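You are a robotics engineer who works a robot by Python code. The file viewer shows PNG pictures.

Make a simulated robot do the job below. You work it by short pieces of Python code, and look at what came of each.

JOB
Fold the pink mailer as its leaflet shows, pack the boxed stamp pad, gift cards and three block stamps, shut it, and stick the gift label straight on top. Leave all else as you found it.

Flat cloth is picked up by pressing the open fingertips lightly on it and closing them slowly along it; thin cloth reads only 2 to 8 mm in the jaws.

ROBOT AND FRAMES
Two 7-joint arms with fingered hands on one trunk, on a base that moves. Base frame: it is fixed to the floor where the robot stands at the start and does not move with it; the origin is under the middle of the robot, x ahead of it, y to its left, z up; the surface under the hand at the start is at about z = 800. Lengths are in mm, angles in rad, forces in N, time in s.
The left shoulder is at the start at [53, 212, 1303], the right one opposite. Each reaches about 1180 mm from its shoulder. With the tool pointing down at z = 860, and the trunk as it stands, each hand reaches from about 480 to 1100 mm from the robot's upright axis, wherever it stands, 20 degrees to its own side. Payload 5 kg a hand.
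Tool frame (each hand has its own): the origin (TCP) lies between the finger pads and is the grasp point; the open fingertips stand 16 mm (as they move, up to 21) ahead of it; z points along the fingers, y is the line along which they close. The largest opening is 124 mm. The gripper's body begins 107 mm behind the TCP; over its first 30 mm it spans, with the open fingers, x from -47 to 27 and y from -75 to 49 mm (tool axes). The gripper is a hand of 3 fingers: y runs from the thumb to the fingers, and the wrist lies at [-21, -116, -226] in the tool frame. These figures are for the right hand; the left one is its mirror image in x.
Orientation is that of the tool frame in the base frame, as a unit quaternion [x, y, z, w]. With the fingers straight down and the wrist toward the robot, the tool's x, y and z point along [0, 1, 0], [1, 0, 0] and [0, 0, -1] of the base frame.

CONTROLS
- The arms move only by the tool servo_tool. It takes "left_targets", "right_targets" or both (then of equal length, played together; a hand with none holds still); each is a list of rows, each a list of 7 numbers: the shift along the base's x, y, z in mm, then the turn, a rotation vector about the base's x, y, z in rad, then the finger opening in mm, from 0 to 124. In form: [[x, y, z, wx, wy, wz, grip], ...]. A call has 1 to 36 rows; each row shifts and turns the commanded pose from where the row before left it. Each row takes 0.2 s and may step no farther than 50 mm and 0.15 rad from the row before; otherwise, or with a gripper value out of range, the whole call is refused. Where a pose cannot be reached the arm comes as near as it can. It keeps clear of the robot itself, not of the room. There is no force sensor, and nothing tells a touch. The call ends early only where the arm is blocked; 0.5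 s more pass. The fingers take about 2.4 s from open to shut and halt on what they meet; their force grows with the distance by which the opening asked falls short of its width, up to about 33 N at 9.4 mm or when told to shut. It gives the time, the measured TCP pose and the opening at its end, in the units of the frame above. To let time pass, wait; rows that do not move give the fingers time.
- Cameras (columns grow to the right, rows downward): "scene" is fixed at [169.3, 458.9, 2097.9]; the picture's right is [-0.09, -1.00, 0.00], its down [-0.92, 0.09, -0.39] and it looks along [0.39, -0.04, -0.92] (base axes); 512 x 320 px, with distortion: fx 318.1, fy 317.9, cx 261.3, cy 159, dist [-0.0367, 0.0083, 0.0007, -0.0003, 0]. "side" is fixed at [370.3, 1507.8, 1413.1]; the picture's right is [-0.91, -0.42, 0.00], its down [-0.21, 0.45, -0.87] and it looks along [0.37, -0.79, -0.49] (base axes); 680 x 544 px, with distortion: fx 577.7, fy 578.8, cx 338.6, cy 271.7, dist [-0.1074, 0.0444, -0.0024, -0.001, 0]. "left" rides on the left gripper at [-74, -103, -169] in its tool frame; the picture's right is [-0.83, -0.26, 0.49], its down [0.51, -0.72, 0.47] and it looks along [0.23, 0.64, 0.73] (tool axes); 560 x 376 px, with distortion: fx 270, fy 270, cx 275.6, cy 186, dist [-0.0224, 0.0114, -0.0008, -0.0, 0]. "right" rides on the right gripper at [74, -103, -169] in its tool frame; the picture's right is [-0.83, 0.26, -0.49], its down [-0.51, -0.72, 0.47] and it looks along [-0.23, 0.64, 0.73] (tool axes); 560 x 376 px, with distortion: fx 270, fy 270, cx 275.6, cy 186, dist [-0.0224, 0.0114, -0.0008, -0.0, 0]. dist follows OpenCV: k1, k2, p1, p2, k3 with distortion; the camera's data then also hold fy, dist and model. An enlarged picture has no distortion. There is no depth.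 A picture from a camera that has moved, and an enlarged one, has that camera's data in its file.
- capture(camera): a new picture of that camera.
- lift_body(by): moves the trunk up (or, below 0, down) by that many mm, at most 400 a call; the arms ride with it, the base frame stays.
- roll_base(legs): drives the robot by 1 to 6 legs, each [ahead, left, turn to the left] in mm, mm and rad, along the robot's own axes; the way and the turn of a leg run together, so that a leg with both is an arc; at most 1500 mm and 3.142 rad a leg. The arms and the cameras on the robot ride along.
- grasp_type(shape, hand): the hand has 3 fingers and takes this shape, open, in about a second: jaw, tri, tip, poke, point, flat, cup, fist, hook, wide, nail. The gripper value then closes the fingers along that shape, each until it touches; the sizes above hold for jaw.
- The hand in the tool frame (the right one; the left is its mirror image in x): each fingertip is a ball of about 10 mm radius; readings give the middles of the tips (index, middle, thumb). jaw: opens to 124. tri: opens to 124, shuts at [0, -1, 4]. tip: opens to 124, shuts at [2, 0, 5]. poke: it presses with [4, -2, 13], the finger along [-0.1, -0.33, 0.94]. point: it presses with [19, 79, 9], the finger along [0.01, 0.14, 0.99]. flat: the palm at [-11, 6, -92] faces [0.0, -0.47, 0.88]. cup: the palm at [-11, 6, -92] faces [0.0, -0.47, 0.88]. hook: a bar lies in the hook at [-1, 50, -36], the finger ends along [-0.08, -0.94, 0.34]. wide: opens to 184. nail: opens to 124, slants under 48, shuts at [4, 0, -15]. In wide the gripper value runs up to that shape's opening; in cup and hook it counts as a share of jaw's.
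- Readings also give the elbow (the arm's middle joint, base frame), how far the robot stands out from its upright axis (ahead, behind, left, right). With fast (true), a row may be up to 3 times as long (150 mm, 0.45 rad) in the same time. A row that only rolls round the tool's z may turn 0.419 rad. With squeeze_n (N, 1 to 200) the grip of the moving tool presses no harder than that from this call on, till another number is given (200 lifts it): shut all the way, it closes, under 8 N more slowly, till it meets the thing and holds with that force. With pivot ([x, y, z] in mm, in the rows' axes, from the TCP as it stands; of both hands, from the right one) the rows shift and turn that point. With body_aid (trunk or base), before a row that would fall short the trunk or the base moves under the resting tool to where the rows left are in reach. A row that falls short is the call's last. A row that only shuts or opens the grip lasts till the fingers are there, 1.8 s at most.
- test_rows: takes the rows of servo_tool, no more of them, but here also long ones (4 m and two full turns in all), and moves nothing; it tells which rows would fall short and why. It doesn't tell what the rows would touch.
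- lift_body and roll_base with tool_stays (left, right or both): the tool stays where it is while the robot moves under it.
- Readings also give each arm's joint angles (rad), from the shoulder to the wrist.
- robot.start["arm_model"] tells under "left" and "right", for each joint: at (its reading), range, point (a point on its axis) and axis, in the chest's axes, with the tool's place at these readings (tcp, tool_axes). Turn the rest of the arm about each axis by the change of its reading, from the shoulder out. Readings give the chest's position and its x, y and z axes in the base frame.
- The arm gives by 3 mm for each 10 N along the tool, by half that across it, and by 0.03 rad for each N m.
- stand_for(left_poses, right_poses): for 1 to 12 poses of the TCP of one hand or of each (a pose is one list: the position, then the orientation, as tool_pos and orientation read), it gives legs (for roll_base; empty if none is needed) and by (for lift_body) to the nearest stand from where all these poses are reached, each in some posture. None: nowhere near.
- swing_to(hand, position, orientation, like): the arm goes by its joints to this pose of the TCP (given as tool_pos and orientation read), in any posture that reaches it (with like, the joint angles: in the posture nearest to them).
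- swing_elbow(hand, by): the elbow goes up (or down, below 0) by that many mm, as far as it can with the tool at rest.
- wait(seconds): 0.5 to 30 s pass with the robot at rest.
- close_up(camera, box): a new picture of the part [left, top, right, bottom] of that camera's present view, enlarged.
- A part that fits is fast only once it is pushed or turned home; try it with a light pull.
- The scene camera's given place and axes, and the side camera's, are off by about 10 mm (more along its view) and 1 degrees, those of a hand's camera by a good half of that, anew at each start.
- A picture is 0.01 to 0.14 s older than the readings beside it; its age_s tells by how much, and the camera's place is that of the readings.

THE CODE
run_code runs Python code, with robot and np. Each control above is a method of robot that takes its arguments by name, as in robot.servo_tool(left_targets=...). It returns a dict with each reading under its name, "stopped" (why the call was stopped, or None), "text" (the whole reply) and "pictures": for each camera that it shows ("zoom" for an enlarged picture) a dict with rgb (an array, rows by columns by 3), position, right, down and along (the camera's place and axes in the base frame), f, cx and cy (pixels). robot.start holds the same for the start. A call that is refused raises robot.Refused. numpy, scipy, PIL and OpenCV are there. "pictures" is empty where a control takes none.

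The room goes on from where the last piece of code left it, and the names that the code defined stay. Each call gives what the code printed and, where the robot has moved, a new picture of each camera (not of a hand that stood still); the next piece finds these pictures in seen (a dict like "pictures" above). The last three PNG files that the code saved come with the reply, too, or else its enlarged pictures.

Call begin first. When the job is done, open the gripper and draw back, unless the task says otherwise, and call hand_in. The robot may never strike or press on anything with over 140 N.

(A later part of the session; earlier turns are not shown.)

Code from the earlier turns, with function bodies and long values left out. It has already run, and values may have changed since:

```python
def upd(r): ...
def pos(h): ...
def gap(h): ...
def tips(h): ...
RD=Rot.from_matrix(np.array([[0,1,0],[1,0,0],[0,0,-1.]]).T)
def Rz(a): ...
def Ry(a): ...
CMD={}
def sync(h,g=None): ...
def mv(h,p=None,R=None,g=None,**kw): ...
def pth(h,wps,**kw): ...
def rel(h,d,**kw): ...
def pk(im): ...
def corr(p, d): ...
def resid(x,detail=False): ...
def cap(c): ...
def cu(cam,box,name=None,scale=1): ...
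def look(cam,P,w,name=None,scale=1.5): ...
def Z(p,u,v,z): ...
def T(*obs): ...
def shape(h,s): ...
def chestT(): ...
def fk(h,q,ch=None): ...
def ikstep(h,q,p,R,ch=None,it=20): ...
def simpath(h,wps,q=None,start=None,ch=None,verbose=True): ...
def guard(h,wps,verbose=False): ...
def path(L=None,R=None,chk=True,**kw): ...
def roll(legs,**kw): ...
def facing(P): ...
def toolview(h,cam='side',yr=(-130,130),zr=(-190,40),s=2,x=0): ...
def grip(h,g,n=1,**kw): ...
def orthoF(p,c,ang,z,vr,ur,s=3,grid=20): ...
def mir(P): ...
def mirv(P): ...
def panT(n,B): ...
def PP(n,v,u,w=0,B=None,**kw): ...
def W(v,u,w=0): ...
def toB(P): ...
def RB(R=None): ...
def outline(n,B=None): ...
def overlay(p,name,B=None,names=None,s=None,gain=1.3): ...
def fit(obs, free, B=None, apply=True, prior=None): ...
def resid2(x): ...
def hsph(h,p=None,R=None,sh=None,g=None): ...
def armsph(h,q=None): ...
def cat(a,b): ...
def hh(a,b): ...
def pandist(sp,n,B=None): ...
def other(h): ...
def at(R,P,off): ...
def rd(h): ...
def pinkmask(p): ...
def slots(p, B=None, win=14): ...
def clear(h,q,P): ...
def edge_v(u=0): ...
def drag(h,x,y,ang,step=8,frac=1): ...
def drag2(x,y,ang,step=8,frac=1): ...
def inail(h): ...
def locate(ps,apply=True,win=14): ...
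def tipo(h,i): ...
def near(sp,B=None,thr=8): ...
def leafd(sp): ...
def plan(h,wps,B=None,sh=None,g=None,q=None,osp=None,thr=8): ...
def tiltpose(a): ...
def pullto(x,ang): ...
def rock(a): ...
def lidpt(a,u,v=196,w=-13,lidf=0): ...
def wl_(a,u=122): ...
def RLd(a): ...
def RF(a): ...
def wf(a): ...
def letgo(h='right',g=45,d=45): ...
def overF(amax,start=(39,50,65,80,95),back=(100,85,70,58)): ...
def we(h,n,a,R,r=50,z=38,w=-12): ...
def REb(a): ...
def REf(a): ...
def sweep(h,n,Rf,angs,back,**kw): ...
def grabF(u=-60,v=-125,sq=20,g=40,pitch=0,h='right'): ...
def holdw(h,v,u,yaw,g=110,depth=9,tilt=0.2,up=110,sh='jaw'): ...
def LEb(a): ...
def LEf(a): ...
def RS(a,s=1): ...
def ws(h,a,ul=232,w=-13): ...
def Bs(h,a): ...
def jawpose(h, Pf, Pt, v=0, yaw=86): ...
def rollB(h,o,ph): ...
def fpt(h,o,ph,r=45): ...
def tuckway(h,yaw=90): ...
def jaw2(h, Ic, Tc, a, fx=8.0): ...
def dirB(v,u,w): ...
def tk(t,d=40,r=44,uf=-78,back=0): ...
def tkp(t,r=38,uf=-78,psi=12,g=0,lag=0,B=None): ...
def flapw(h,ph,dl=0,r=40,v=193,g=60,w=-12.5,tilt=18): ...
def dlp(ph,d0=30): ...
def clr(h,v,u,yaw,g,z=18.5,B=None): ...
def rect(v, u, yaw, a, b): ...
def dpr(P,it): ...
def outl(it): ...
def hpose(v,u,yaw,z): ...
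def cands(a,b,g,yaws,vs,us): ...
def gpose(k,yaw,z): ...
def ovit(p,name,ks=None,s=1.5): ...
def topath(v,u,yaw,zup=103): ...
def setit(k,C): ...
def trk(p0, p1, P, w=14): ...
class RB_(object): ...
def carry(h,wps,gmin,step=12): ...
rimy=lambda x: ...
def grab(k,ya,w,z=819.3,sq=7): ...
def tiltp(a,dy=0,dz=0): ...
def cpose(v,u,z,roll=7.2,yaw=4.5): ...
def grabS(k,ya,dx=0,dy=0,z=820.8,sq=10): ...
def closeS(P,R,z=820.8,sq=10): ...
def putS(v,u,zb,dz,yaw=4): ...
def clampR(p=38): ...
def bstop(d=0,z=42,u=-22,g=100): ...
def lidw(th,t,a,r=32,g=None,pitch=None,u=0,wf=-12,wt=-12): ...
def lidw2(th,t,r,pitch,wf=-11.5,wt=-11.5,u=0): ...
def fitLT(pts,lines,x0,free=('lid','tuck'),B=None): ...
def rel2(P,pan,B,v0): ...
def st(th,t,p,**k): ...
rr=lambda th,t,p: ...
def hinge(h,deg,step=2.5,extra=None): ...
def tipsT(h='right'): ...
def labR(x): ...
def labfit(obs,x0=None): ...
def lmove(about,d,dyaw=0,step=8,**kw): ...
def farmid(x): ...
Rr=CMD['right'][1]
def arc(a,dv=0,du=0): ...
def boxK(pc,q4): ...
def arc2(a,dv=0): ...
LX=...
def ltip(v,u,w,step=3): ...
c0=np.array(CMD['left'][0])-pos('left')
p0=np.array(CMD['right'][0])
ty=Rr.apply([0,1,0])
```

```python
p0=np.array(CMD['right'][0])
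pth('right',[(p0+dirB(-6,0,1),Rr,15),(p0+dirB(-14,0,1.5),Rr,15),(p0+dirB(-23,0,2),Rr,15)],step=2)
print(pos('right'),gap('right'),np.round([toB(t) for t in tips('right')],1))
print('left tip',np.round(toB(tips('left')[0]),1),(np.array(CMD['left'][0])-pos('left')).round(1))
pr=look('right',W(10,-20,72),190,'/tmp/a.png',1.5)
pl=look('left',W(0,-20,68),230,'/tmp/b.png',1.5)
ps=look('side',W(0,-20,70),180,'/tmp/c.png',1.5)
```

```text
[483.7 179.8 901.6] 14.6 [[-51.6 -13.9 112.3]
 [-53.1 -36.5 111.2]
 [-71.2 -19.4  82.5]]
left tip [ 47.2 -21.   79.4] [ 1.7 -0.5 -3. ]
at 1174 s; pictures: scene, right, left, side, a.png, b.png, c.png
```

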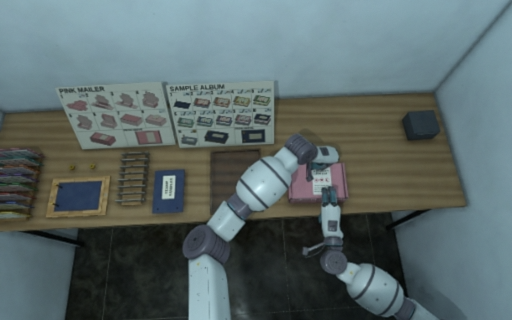

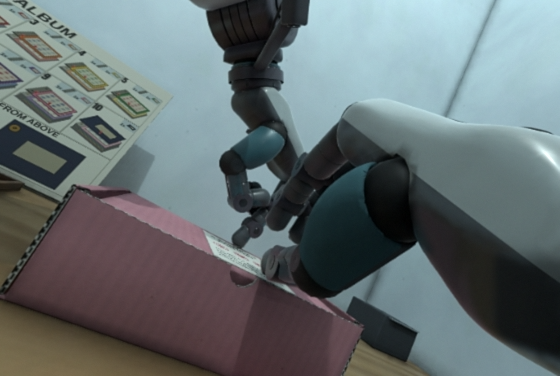

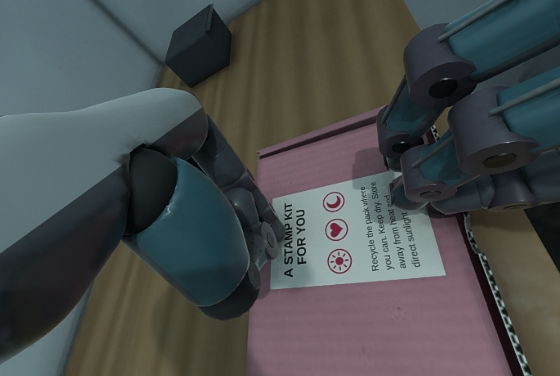

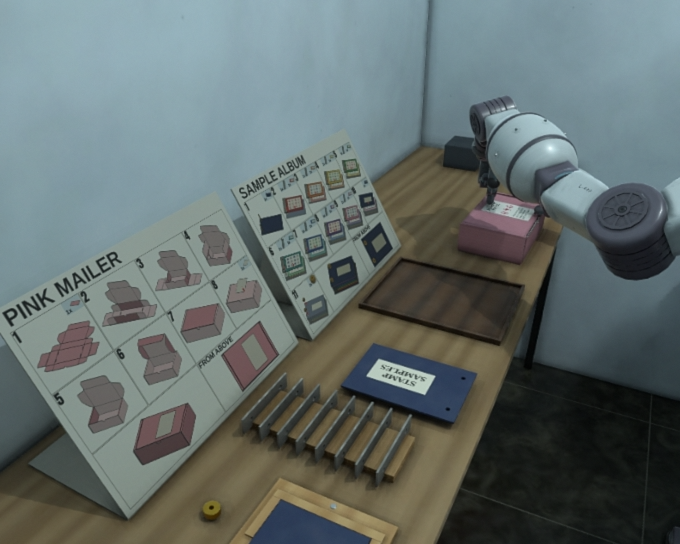

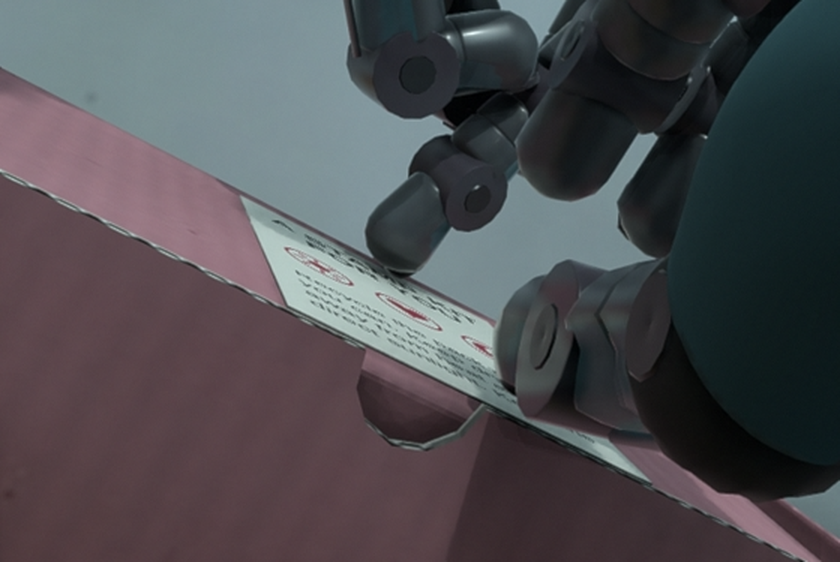

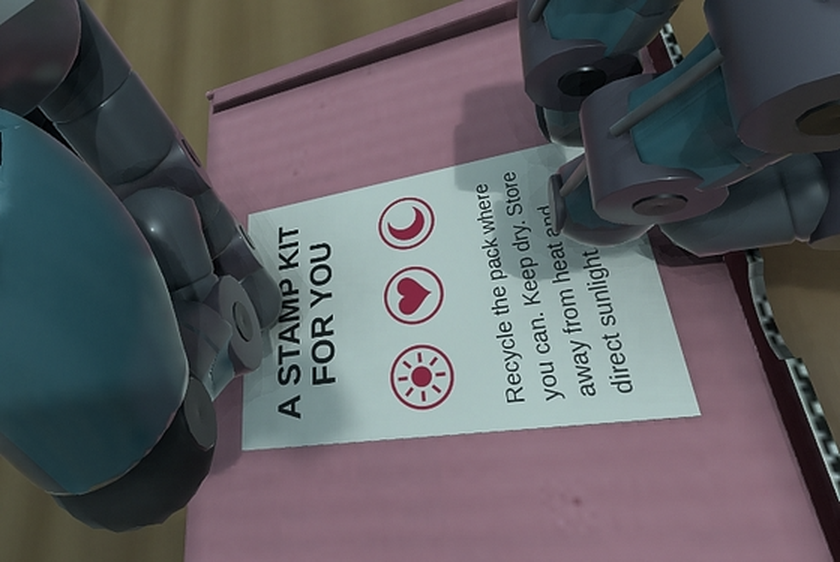

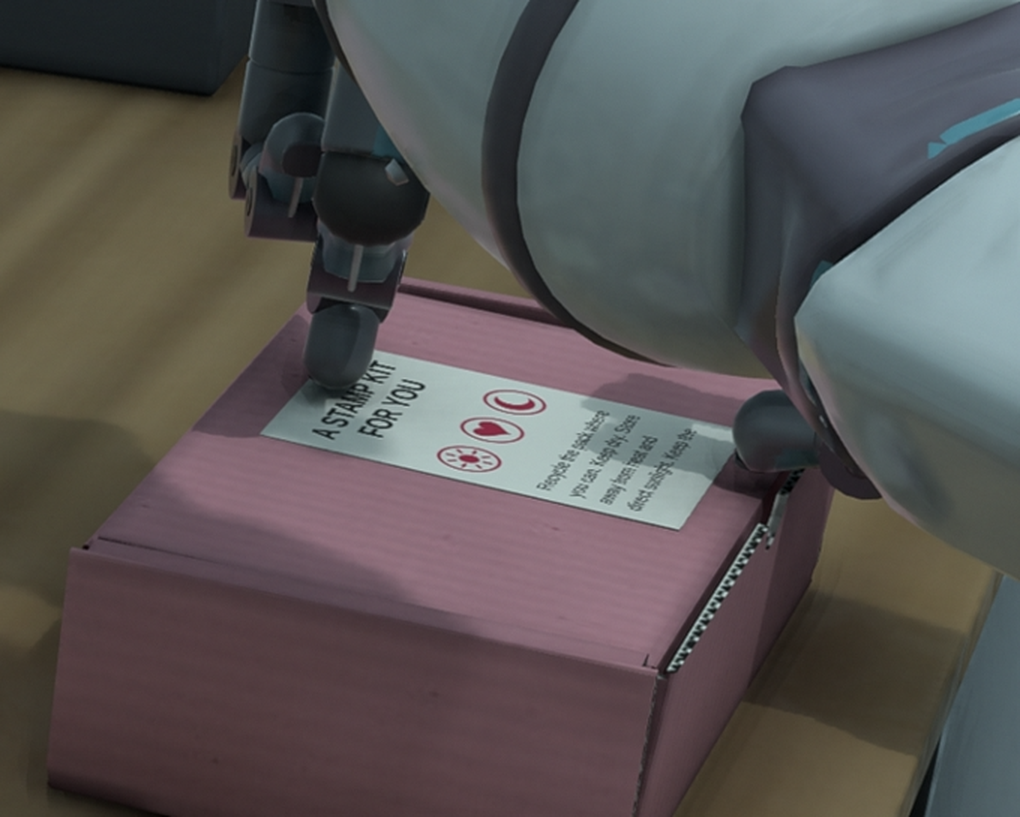

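```python
p0=np.array(CMD['right'][0])
wr=[(p0+dirB(-15,0,12),Rr,15),([475,130,960],Rz(-5)*Ry(-55)*RD,30),([560,0,1000],Rz(-4)*Ry(-45)*RD,40)]
plan('right',wr,osp=cat(hsph('left',sh='jaw',g=0),armsph('left')))
pth('right',wr[:1],step=8); pth('right',wr[1:],step=25)
rel('left',[0,0,14],step=4)
pl=look('left',W(0,-20,68),260,'/tmp/b.png',1.5)
ps=look('side',W(0,-10,60),220,'/tmp/c.png',1.5)
pc=look('scene',W(0,0,66),280,'/tmp/a.png',1.8)
```

```text
0 [468. 182. 913.] q [ 2.2 -1.2 -1.1  1.5]     {}
1 [475 130 960] q [ 2.3 -0.9 -1.   1.5]     {}
2 [ 560    0 1000] q [ 2.2 -0.3 -0.8  1.4]  wall 43   {}
  err right [ 2.89 -1.92 -1.13] [0.   0.01 0.  ]
at 1179 s; pictures: scene, right, left, side, b.png, c.png, a.png
```

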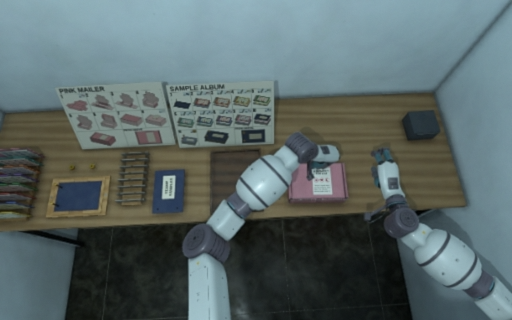

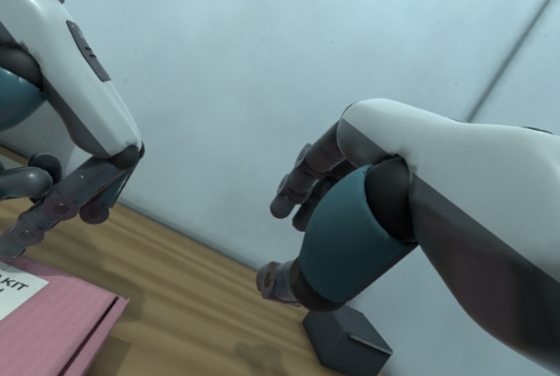

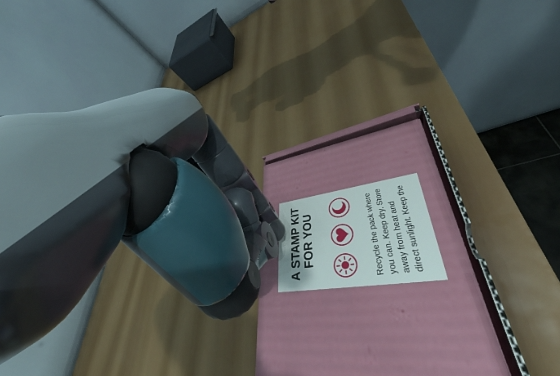

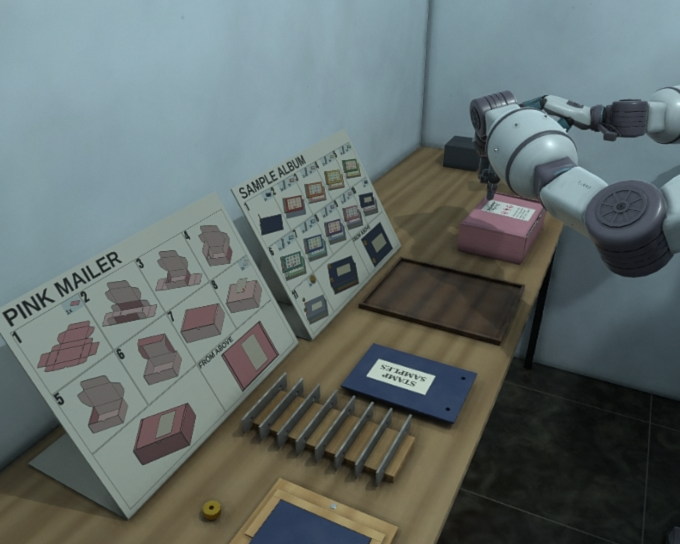

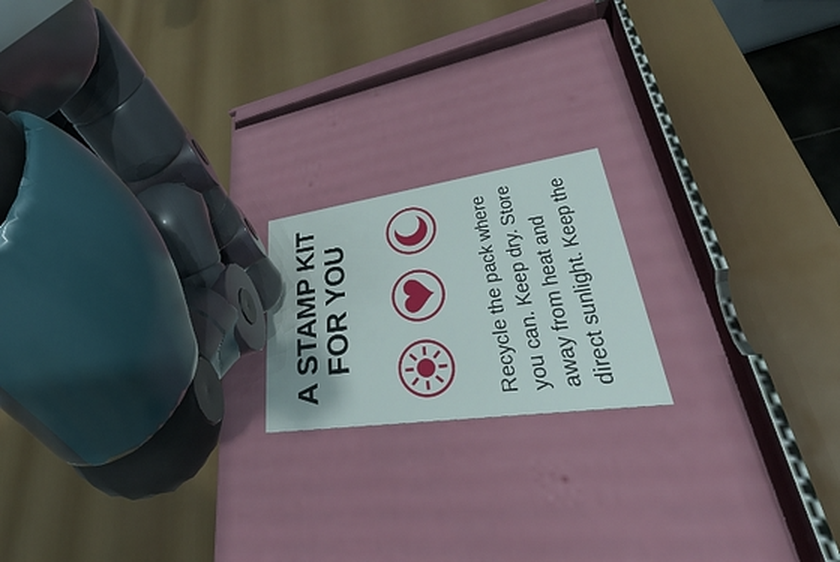

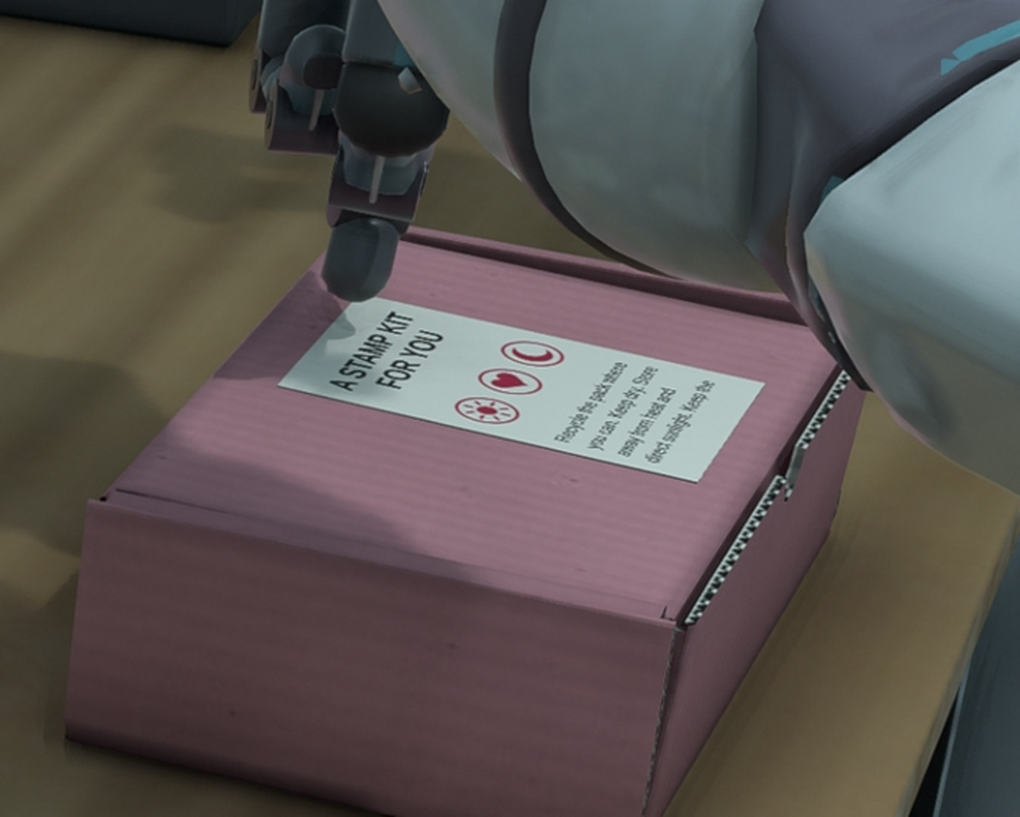

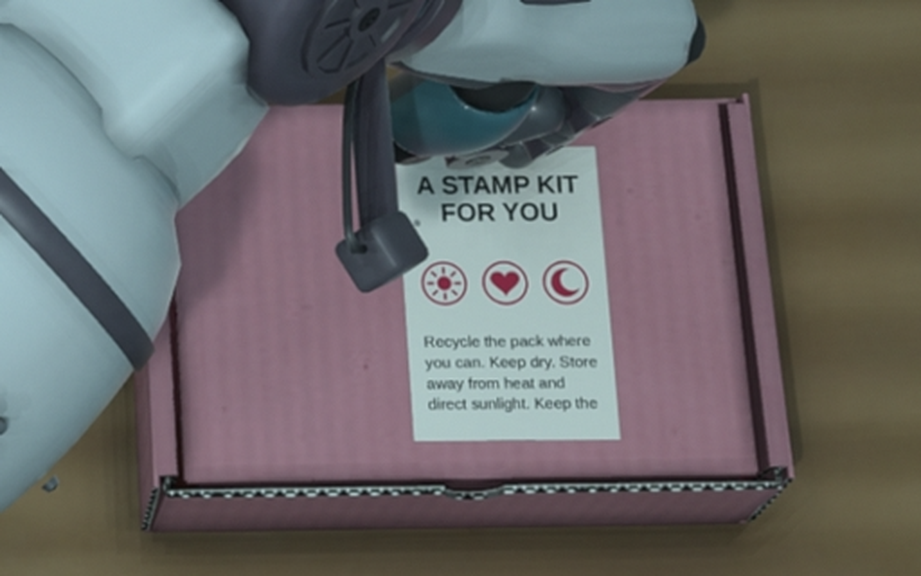

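```python
LX=labfit([(pl,'FL',266,432),(pl,'FR',269,220),(pl,'NR',598,148),(pl,'NL',673,404),(pc,'FR',595,146),(pc,'NL',414,440),(pc,'NR',621,438),(ps,'FL',278,386),(ps,'NL',698,481),(ps,'NR',765,382)],LX)
def labP(a,b,h=0): return LX[:3]+labR(LX).apply([a,b,0])+[0,0,h]
def press(a,b,depth=3.5,hold=2):
    P=labP(a,b,11.3)
    d=P+[0,0,9]-tips('left')[0]; rel('left',d,step=15)
    d=P+[0,0,3]-tips('left')[0]; rel('left',d,step=4)
    b0=np.array(CMD['left'][0])-pos('left'); t0=tips('left')[0]
    dz=P[2]-depth-t0[2]
    p=np.array(CMD['left'][0])+[0,0,dz]
    pth('left',[(p,CMD['left'][1],0)],step=2)
    upd(robot.wait(seconds=0.6))
    b1=np.array(CMD['left'][0])-pos('left')
    print((a,b),'tip',np.round(toB(tips('left')[0]),1),'give',(b1-b0).round(1),'label w',round(toB(labP(a,b))[2],1))
    return
press(0,0)
pl=look('left',W(0,-20,68),260,'/tmp/b.png',1.5)
ps=look('side',W(0,-10,60),220,'/tmp/c.png',1.5)
```

```text
centre [546.5 178.4 867.7] yaw-box -0.36 pitch -1.2 roll 0.5 res 1.82
  FL [606.3 211.9 869.3] box [55.4 20.5 67.3]
  FR [600.4 136.1 868.6] box [ 54.9 -55.5  66.6]
  NR [486.8 145.  866.1] box [-59.1 -54.8  64.1]
  NL [492.7 220.7 866.8] box [-58.6  21.2  64.8]
  err left [-2.17 -1.04  1.4 ] [ 0.01 -0.01  0.01]
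  err left [-1.15  0.03  5.1 ] [ 0.   -0.    0.01]
(0, 0) tip [ -0.1 -16.   77.8] give [-0.3 -1.4 -5.2] label w 65.7
at 1183 s; pictures: scene, left, side, b.png, c.png
```

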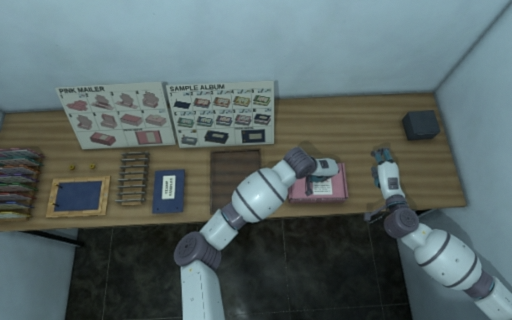

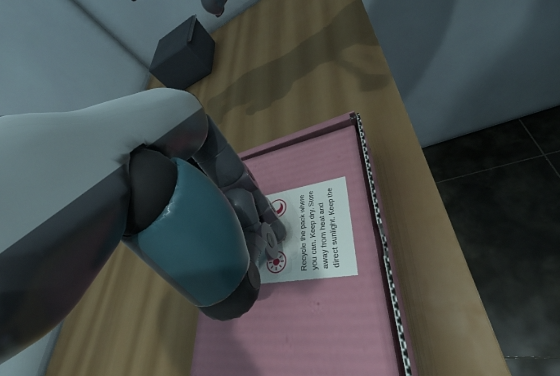

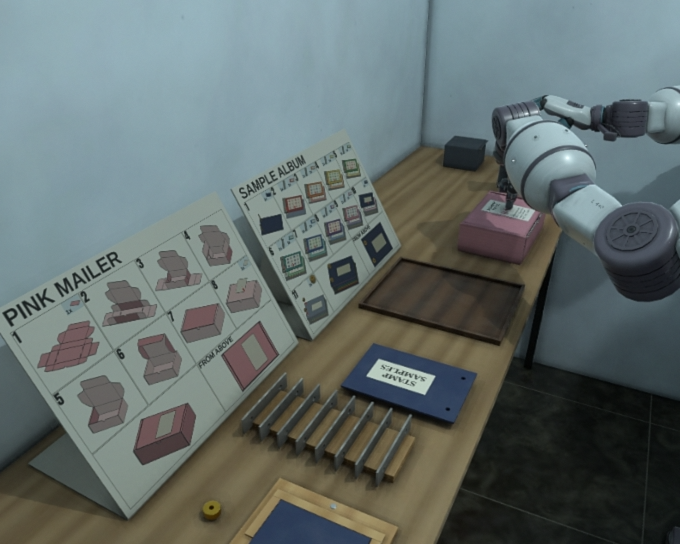

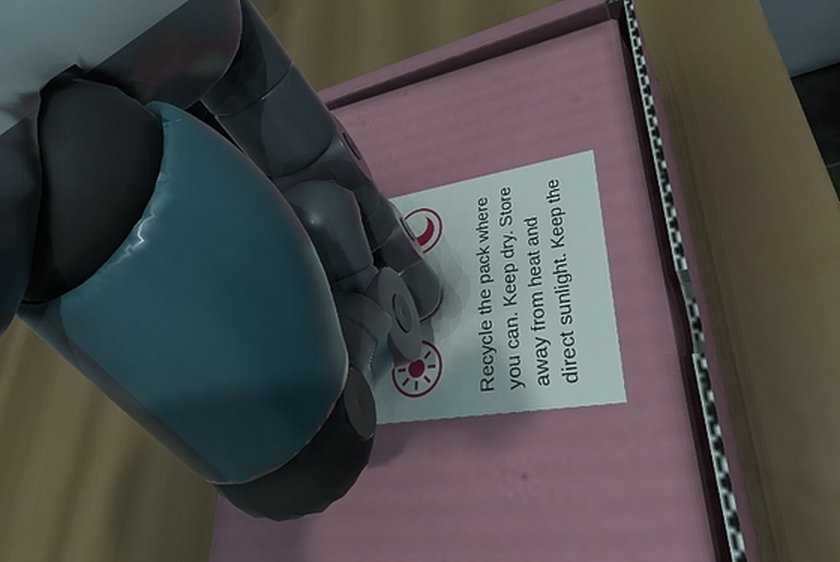

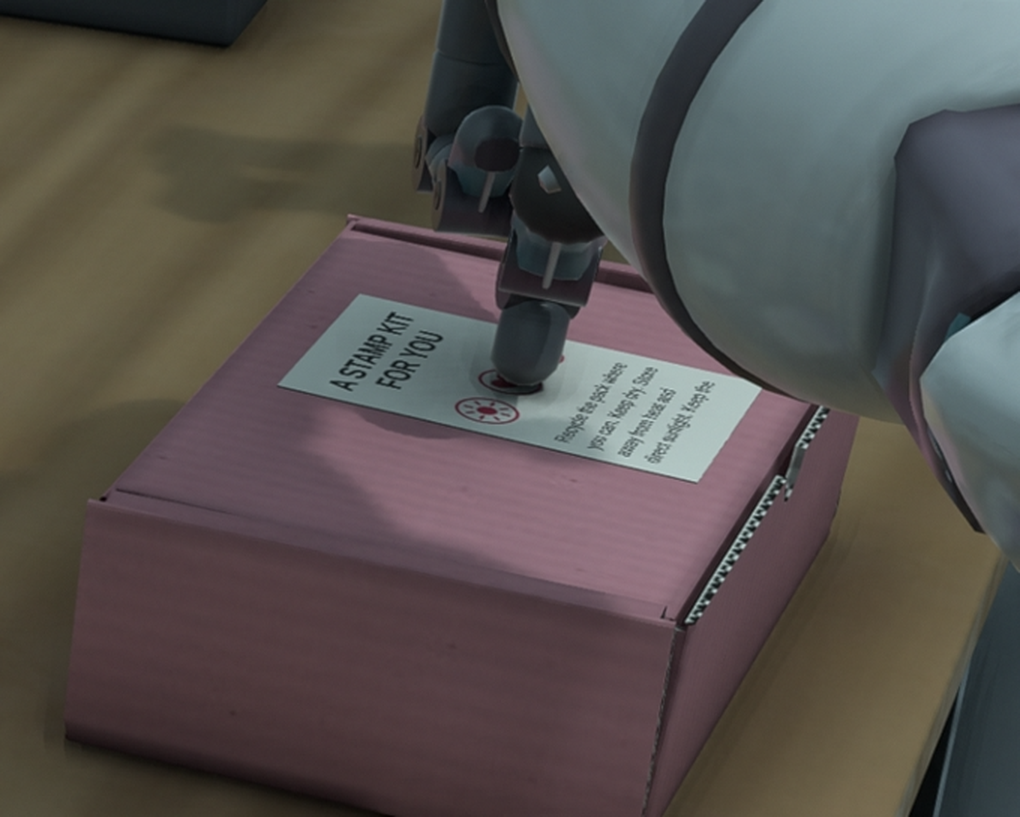

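```python
import io,contextlib
for a,b in [(45,0),(45,27),(45,-27),(0,-27),(-45,-27),(-45,0),(-45,27),(0,27)]:
    buf=io.StringIO()
    with contextlib.redirect_stdout(buf):
        rel('left',[0,0,13],step=5)
        press(a,b,depth=2.5)
    print(buf.getvalue().strip().split('\n')[-1])
rel('left',[0,0,25],step=6)
pl=look('left',W(0,-20,68),280,'/tmp/b.png',1.5)
ps=look('side',W(0,-10,60),220,'/tmp/c.png',1.5)
```

```text
(45, 0) tip [ 44.5 -15.3  78.5] give [-1.2  0.5 -3.1] label w 66.7
(45, 27) tip [43.7  9.6 78.2] give [-1.4 -0.4 -2. ] label w 67.0
(45, -27) tip [ 43.7 -45.6  78.6] give [-0.5  2.6 -3.3] label w 66.4
(0, -27) tip [ -1.  -43.1  78.3] give [-0.1 -1.5 -3.5] label w 65.5
(-45, -27) tip [-47.4 -42.8  76.1] give [ 0.8  0.5 -4.2] label w 64.5
(-45, 0) tip [-47.8 -17.5  76.3] give [-0.8  1.6 -2.3] label w 64.7
(-45, 27) tip [-46.1  10.7  76.6] give [ 0.9 -0.2 -2.6] label w 65.0
(0, 27) tip [-1.8 10.1 77.6] give [-0.1 -0.5 -2.8] label w 66.0
at 1221 s; pictures: scene, left, side, b.png, c.png
```

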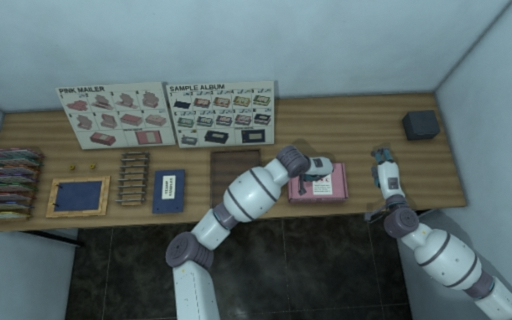

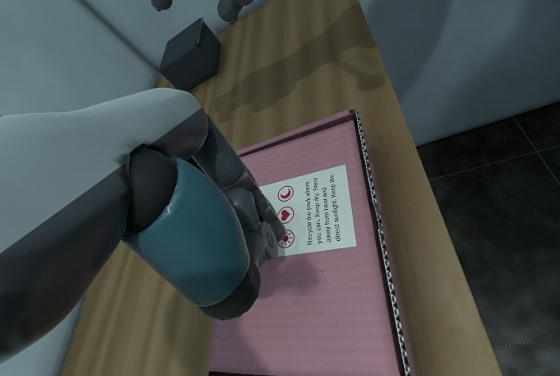

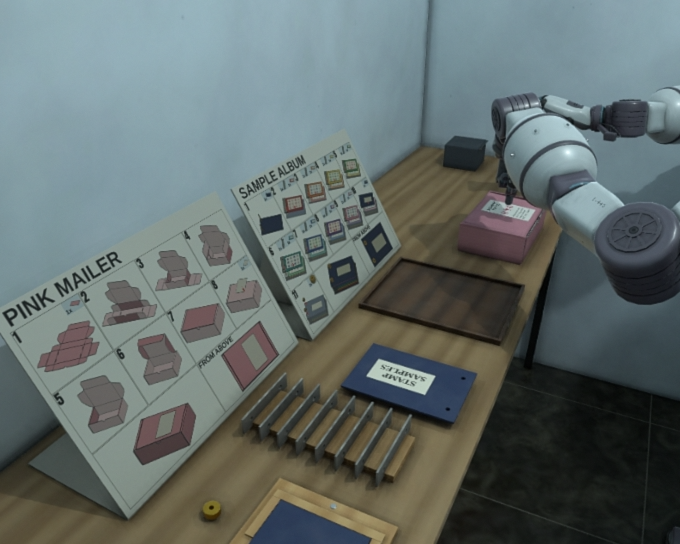

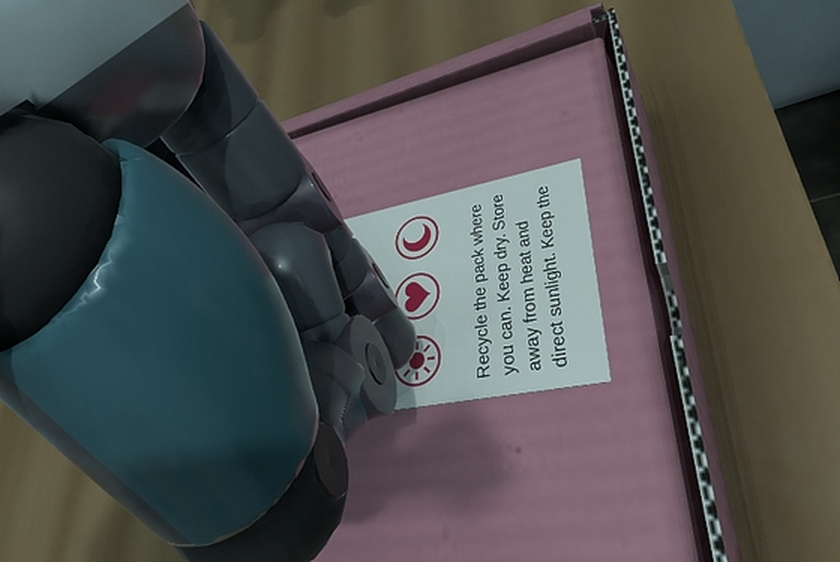

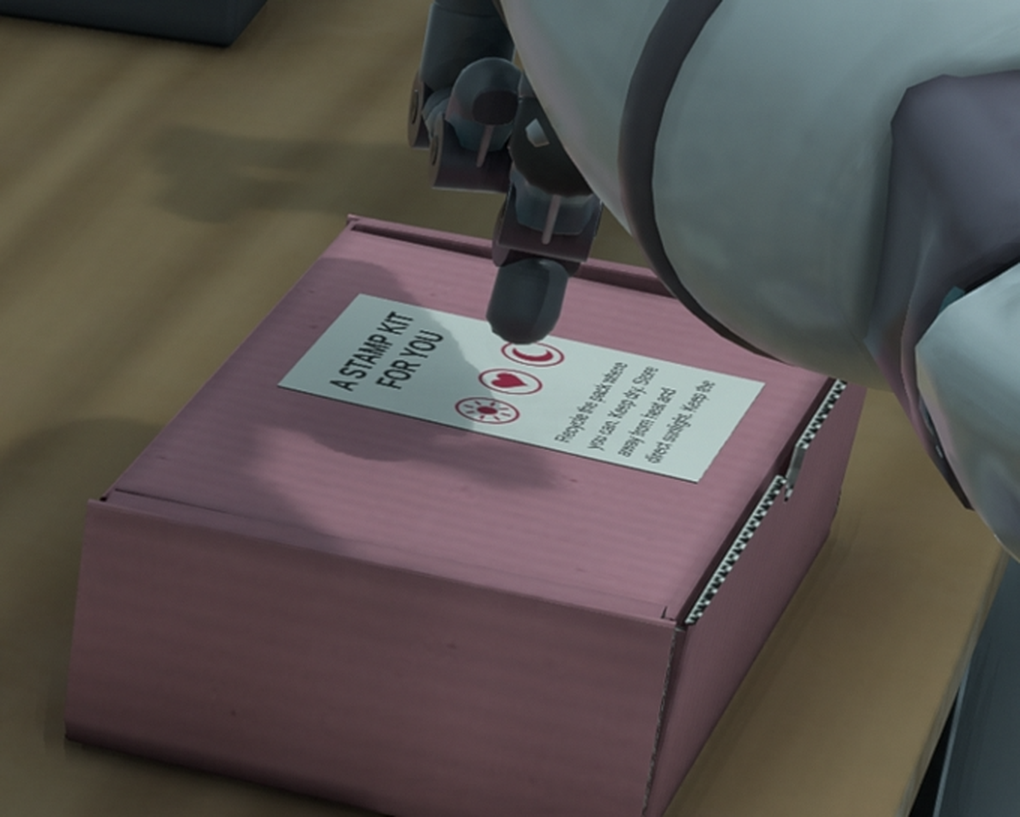

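```python
rel('left',[0,0,45],step=15)
shape('left','jaw')
Rq=Rz(-85)*RD
grip('left',44,2,squeeze_n=200)
sync('left',44)
mv('left',W(-3,17,105),Rq,44,step=15)
sync('left',44)
mv('left',W(-3,17,88),Rq,44,step=5)
print(np.round([toB(t) for t in tips('left')],1),np.round(toB(pos('left')),1),gap('left'))
ps0=look('side',W(0,-10,60),220,'/tmp/c.png',1.5)
pl0=look('left',W(0,-10,68),260,'/tmp/b.png',1.5)
```

```text
left jaw 117.4 [[-7.5, 68.0, 5.5], [15.1, 68.2, 4.5], [0.2, -69.5, 2.8]]
  err left [ 2.28 -1.27  0.5 ] [-0. -0. -0.]
  err left [-1.12  2.43 -0.6 ] [ 0. -0.  0.]
[[ -7.5 -12.6  82.8]
 [ 15.6  -9.4  82.3]
 [-10.4  51.3  83.6]] [-4.3 19.3 87.4] 43.6
at 1227 s; pictures: scene, left, side, c.png, b.png
```

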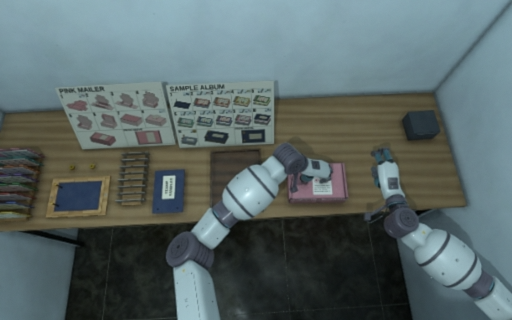

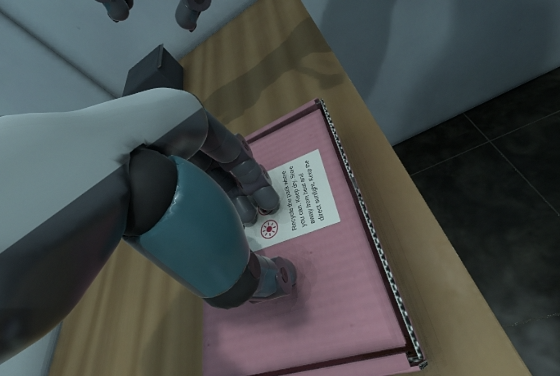

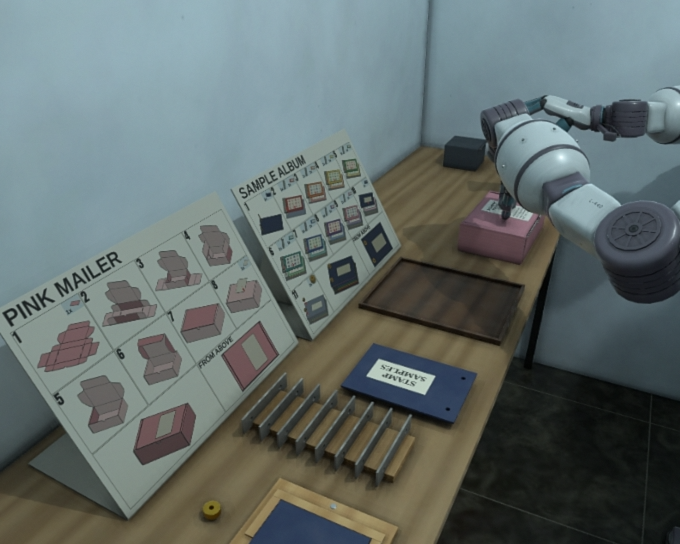

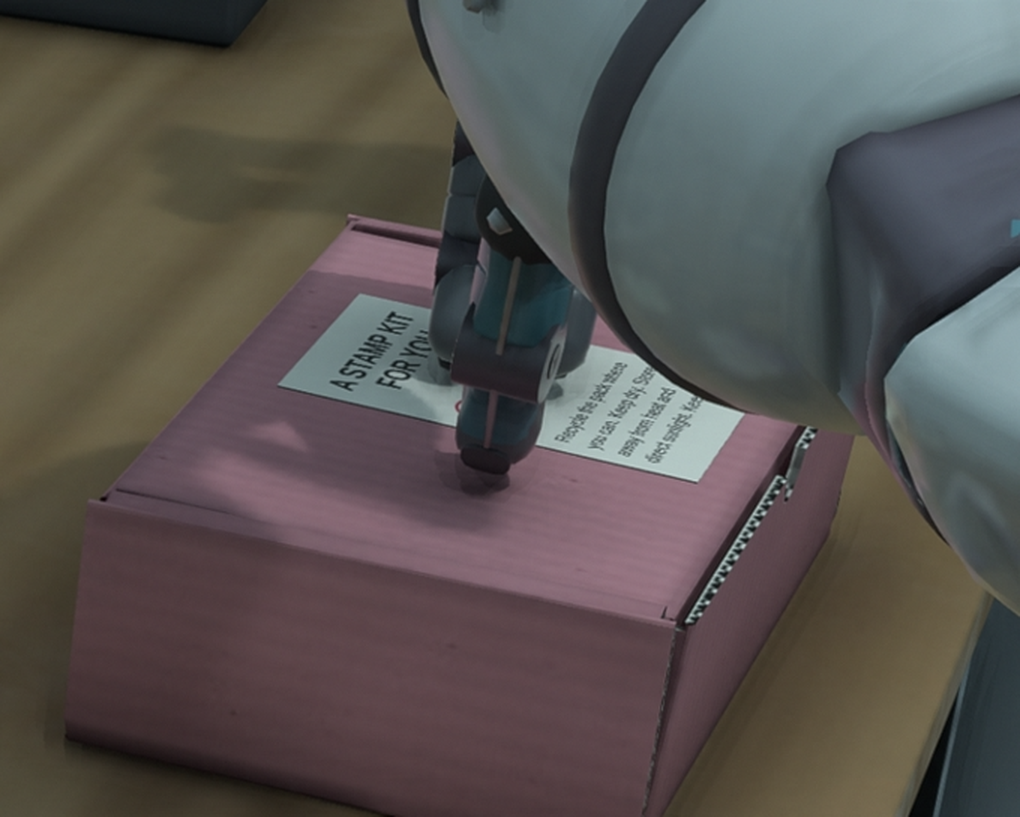

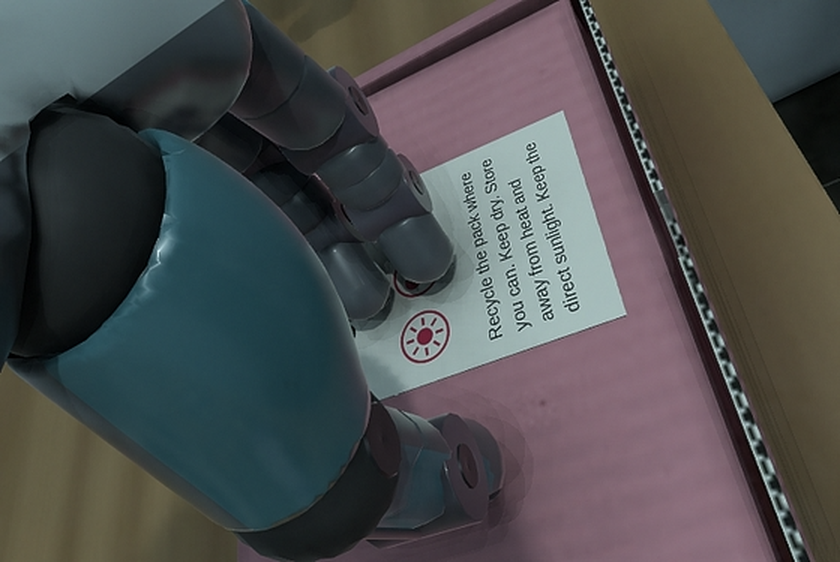

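```python
b0=np.array(CMD['left'][0])-pos('left')
rel('left',[0,0,-8.5],step=2)
print('give',(np.array(CMD['left'][0])-pos('left')-b0).round(1),np.round([toB(t) for t in tips('left')],1),gap('left'))
grip('left',50,3)
print('give',(np.array(CMD['left'][0])-pos('left')-b0).round(1),np.round([toB(t) for t in tips('left')],1),gap('left'))
ps1=look('side',W(0,-10,60),220,'/tmp/a.png',1.5)
rel('left',[0,0,20],step=4)
ps2=look('side',W(0,-10,60),220,'/tmp/c.png',1.5)
for nm,P in [('label FL',labP(57,38)),('label NL',labP(-57,38)),('box BL',W(75,117,67)),('box FL',W(-75,117,67))]:
    try: print(nm,trk(ps0,ps2,P))
    except Exception as e: print(nm,'ERR',e)
```

```text
err left [-1.62  1.43  3.8 ] [-0.01 -0.   -0.  ]
give [ 0.5  1.  -4.4] [[ -7.9 -13.6  78.9]
 [ 14.5 -11.2  80.1]
 [-10.8  50.2  79.2]] 44.0
give [ 1.   0.9 -3.8] [[ -7.7 -17.8  77.4]
 [ 16.1 -14.7  78.4]
 [-11.5  55.5  78. ]] 51.1
  err left [-2.62  2.03  0.1 ] [-0. -0.  0.]
label FL (0.0, 0.0, 1.0)
label NL (0.0, 0.0, 1.0)
box BL (0.0, 0.0, 0.99)
box FL (0.0, 0.0, 1.0)
at 1231 s; pictures: scene, left, side, a.png, c.png
```

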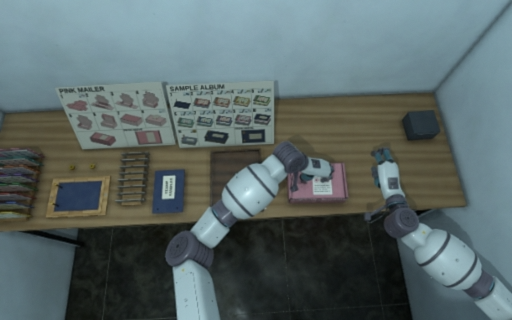

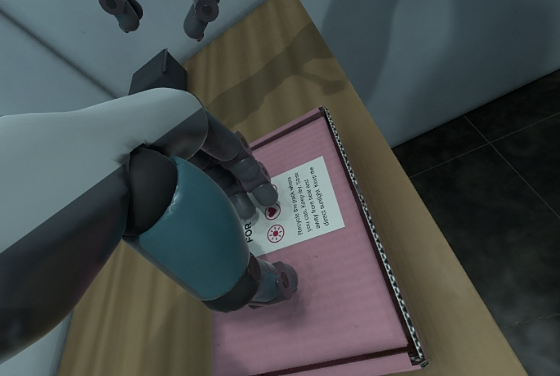

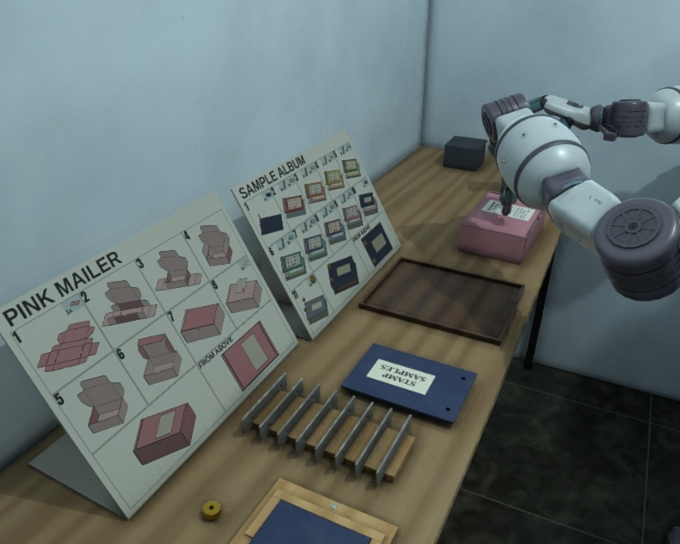

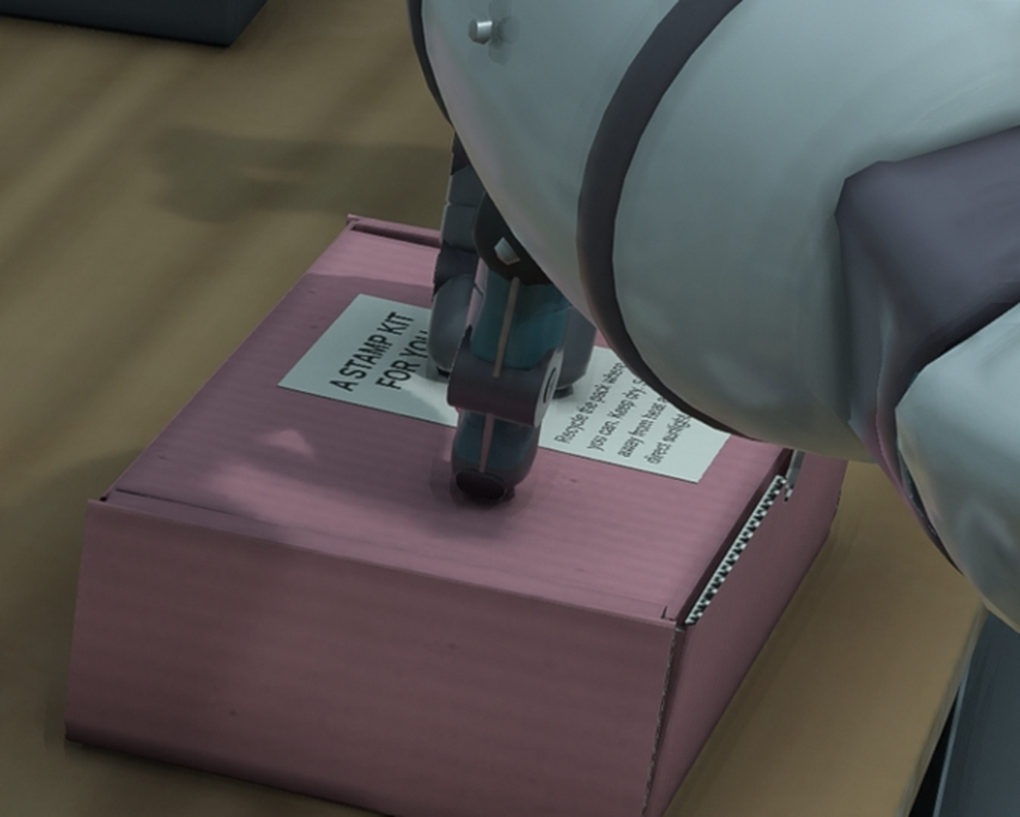

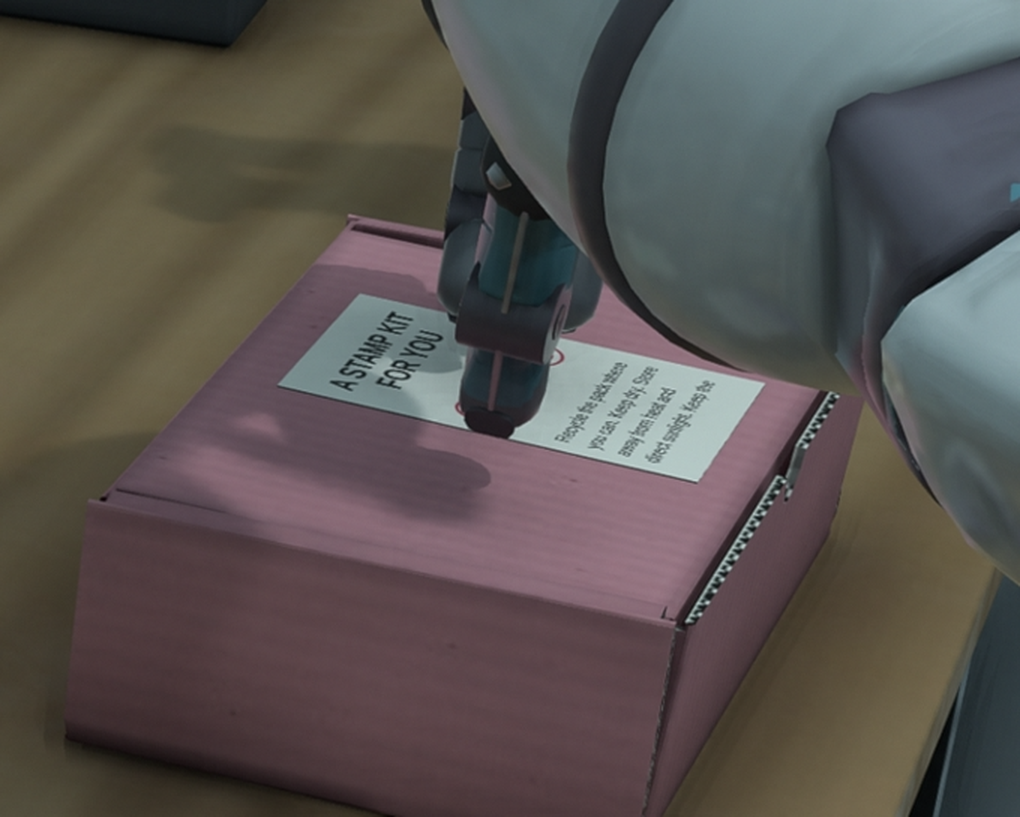

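```python
grip('left',100,2)
sync('left',100)
mv('left',W(-3,26,90),Rq,100,step=6)
print(np.round([toB(t) for t in tips('left')],1),gap('left'))
tw=np.mean([toB(t)[2] for t in tips('left')])
ps0=look('side',W(0,-10,60),220,None,1.5)
b0=np.array(CMD['left'][0])-pos('left')
rel('left',[0,0,74.5-tw],step=2)
print('give',(np.array(CMD['left'][0])-pos('left')-b0).round(1),np.round([toB(t) for t in tips('left')],1),gap('left'))
pl1=look('left',W(0,10,68),300,'/tmp/b.png',1.5)
grip('left',106,3)
print('give',(np.array(CMD['left'][0])-pos('left')-b0).round(1),np.round([toB(t) for t in tips('left')],1),gap('left'))
ps1=look('side',W(0,-10,60),220,'/tmp/a.png',1.5)
rel('left',[0,0,25],step=4)
ps2=look('side',W(0,-10,60),220,'/tmp/c.png',1.5)
for nm,P in [('label FL',labP(57,38)),('label NL',labP(-57,38)),('box BL',W(75,117,67)),('box FL',W(-75,117,67))]:
    print(nm,trk(ps0,ps2,P))
```

```text
[[ -1.8 -34.6  84. ]
 [ 21.8 -30.8  83.8]
 [-12.4  85.3  85.9]] 99.2
  err left [-0.77 -1.75  2.94] [-0.01  0.   -0.  ]
give [ 2.1  0.5 -3.9] [[ -3.9 -35.3  78.6]
 [ 21.2 -31.5  78.4]
 [-14.3  84.6  78.9]] 98.6
give [-0.4 -0.8 -3.7] [[ -0.4 -37.2  79. ]
 [ 25.  -34.7  79. ]
 [-10.1  89.   77.3]] 105.9
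label FL (0.0, 0.0, 1.0)
label NL (0.0, 0.0, 1.0)
box BL (0.0, 0.0, 0.99)
box FL (0.0, 0.0, 1.0)
at 1238 s; pictures: scene, left, side, b.png, a.png, c.png
```

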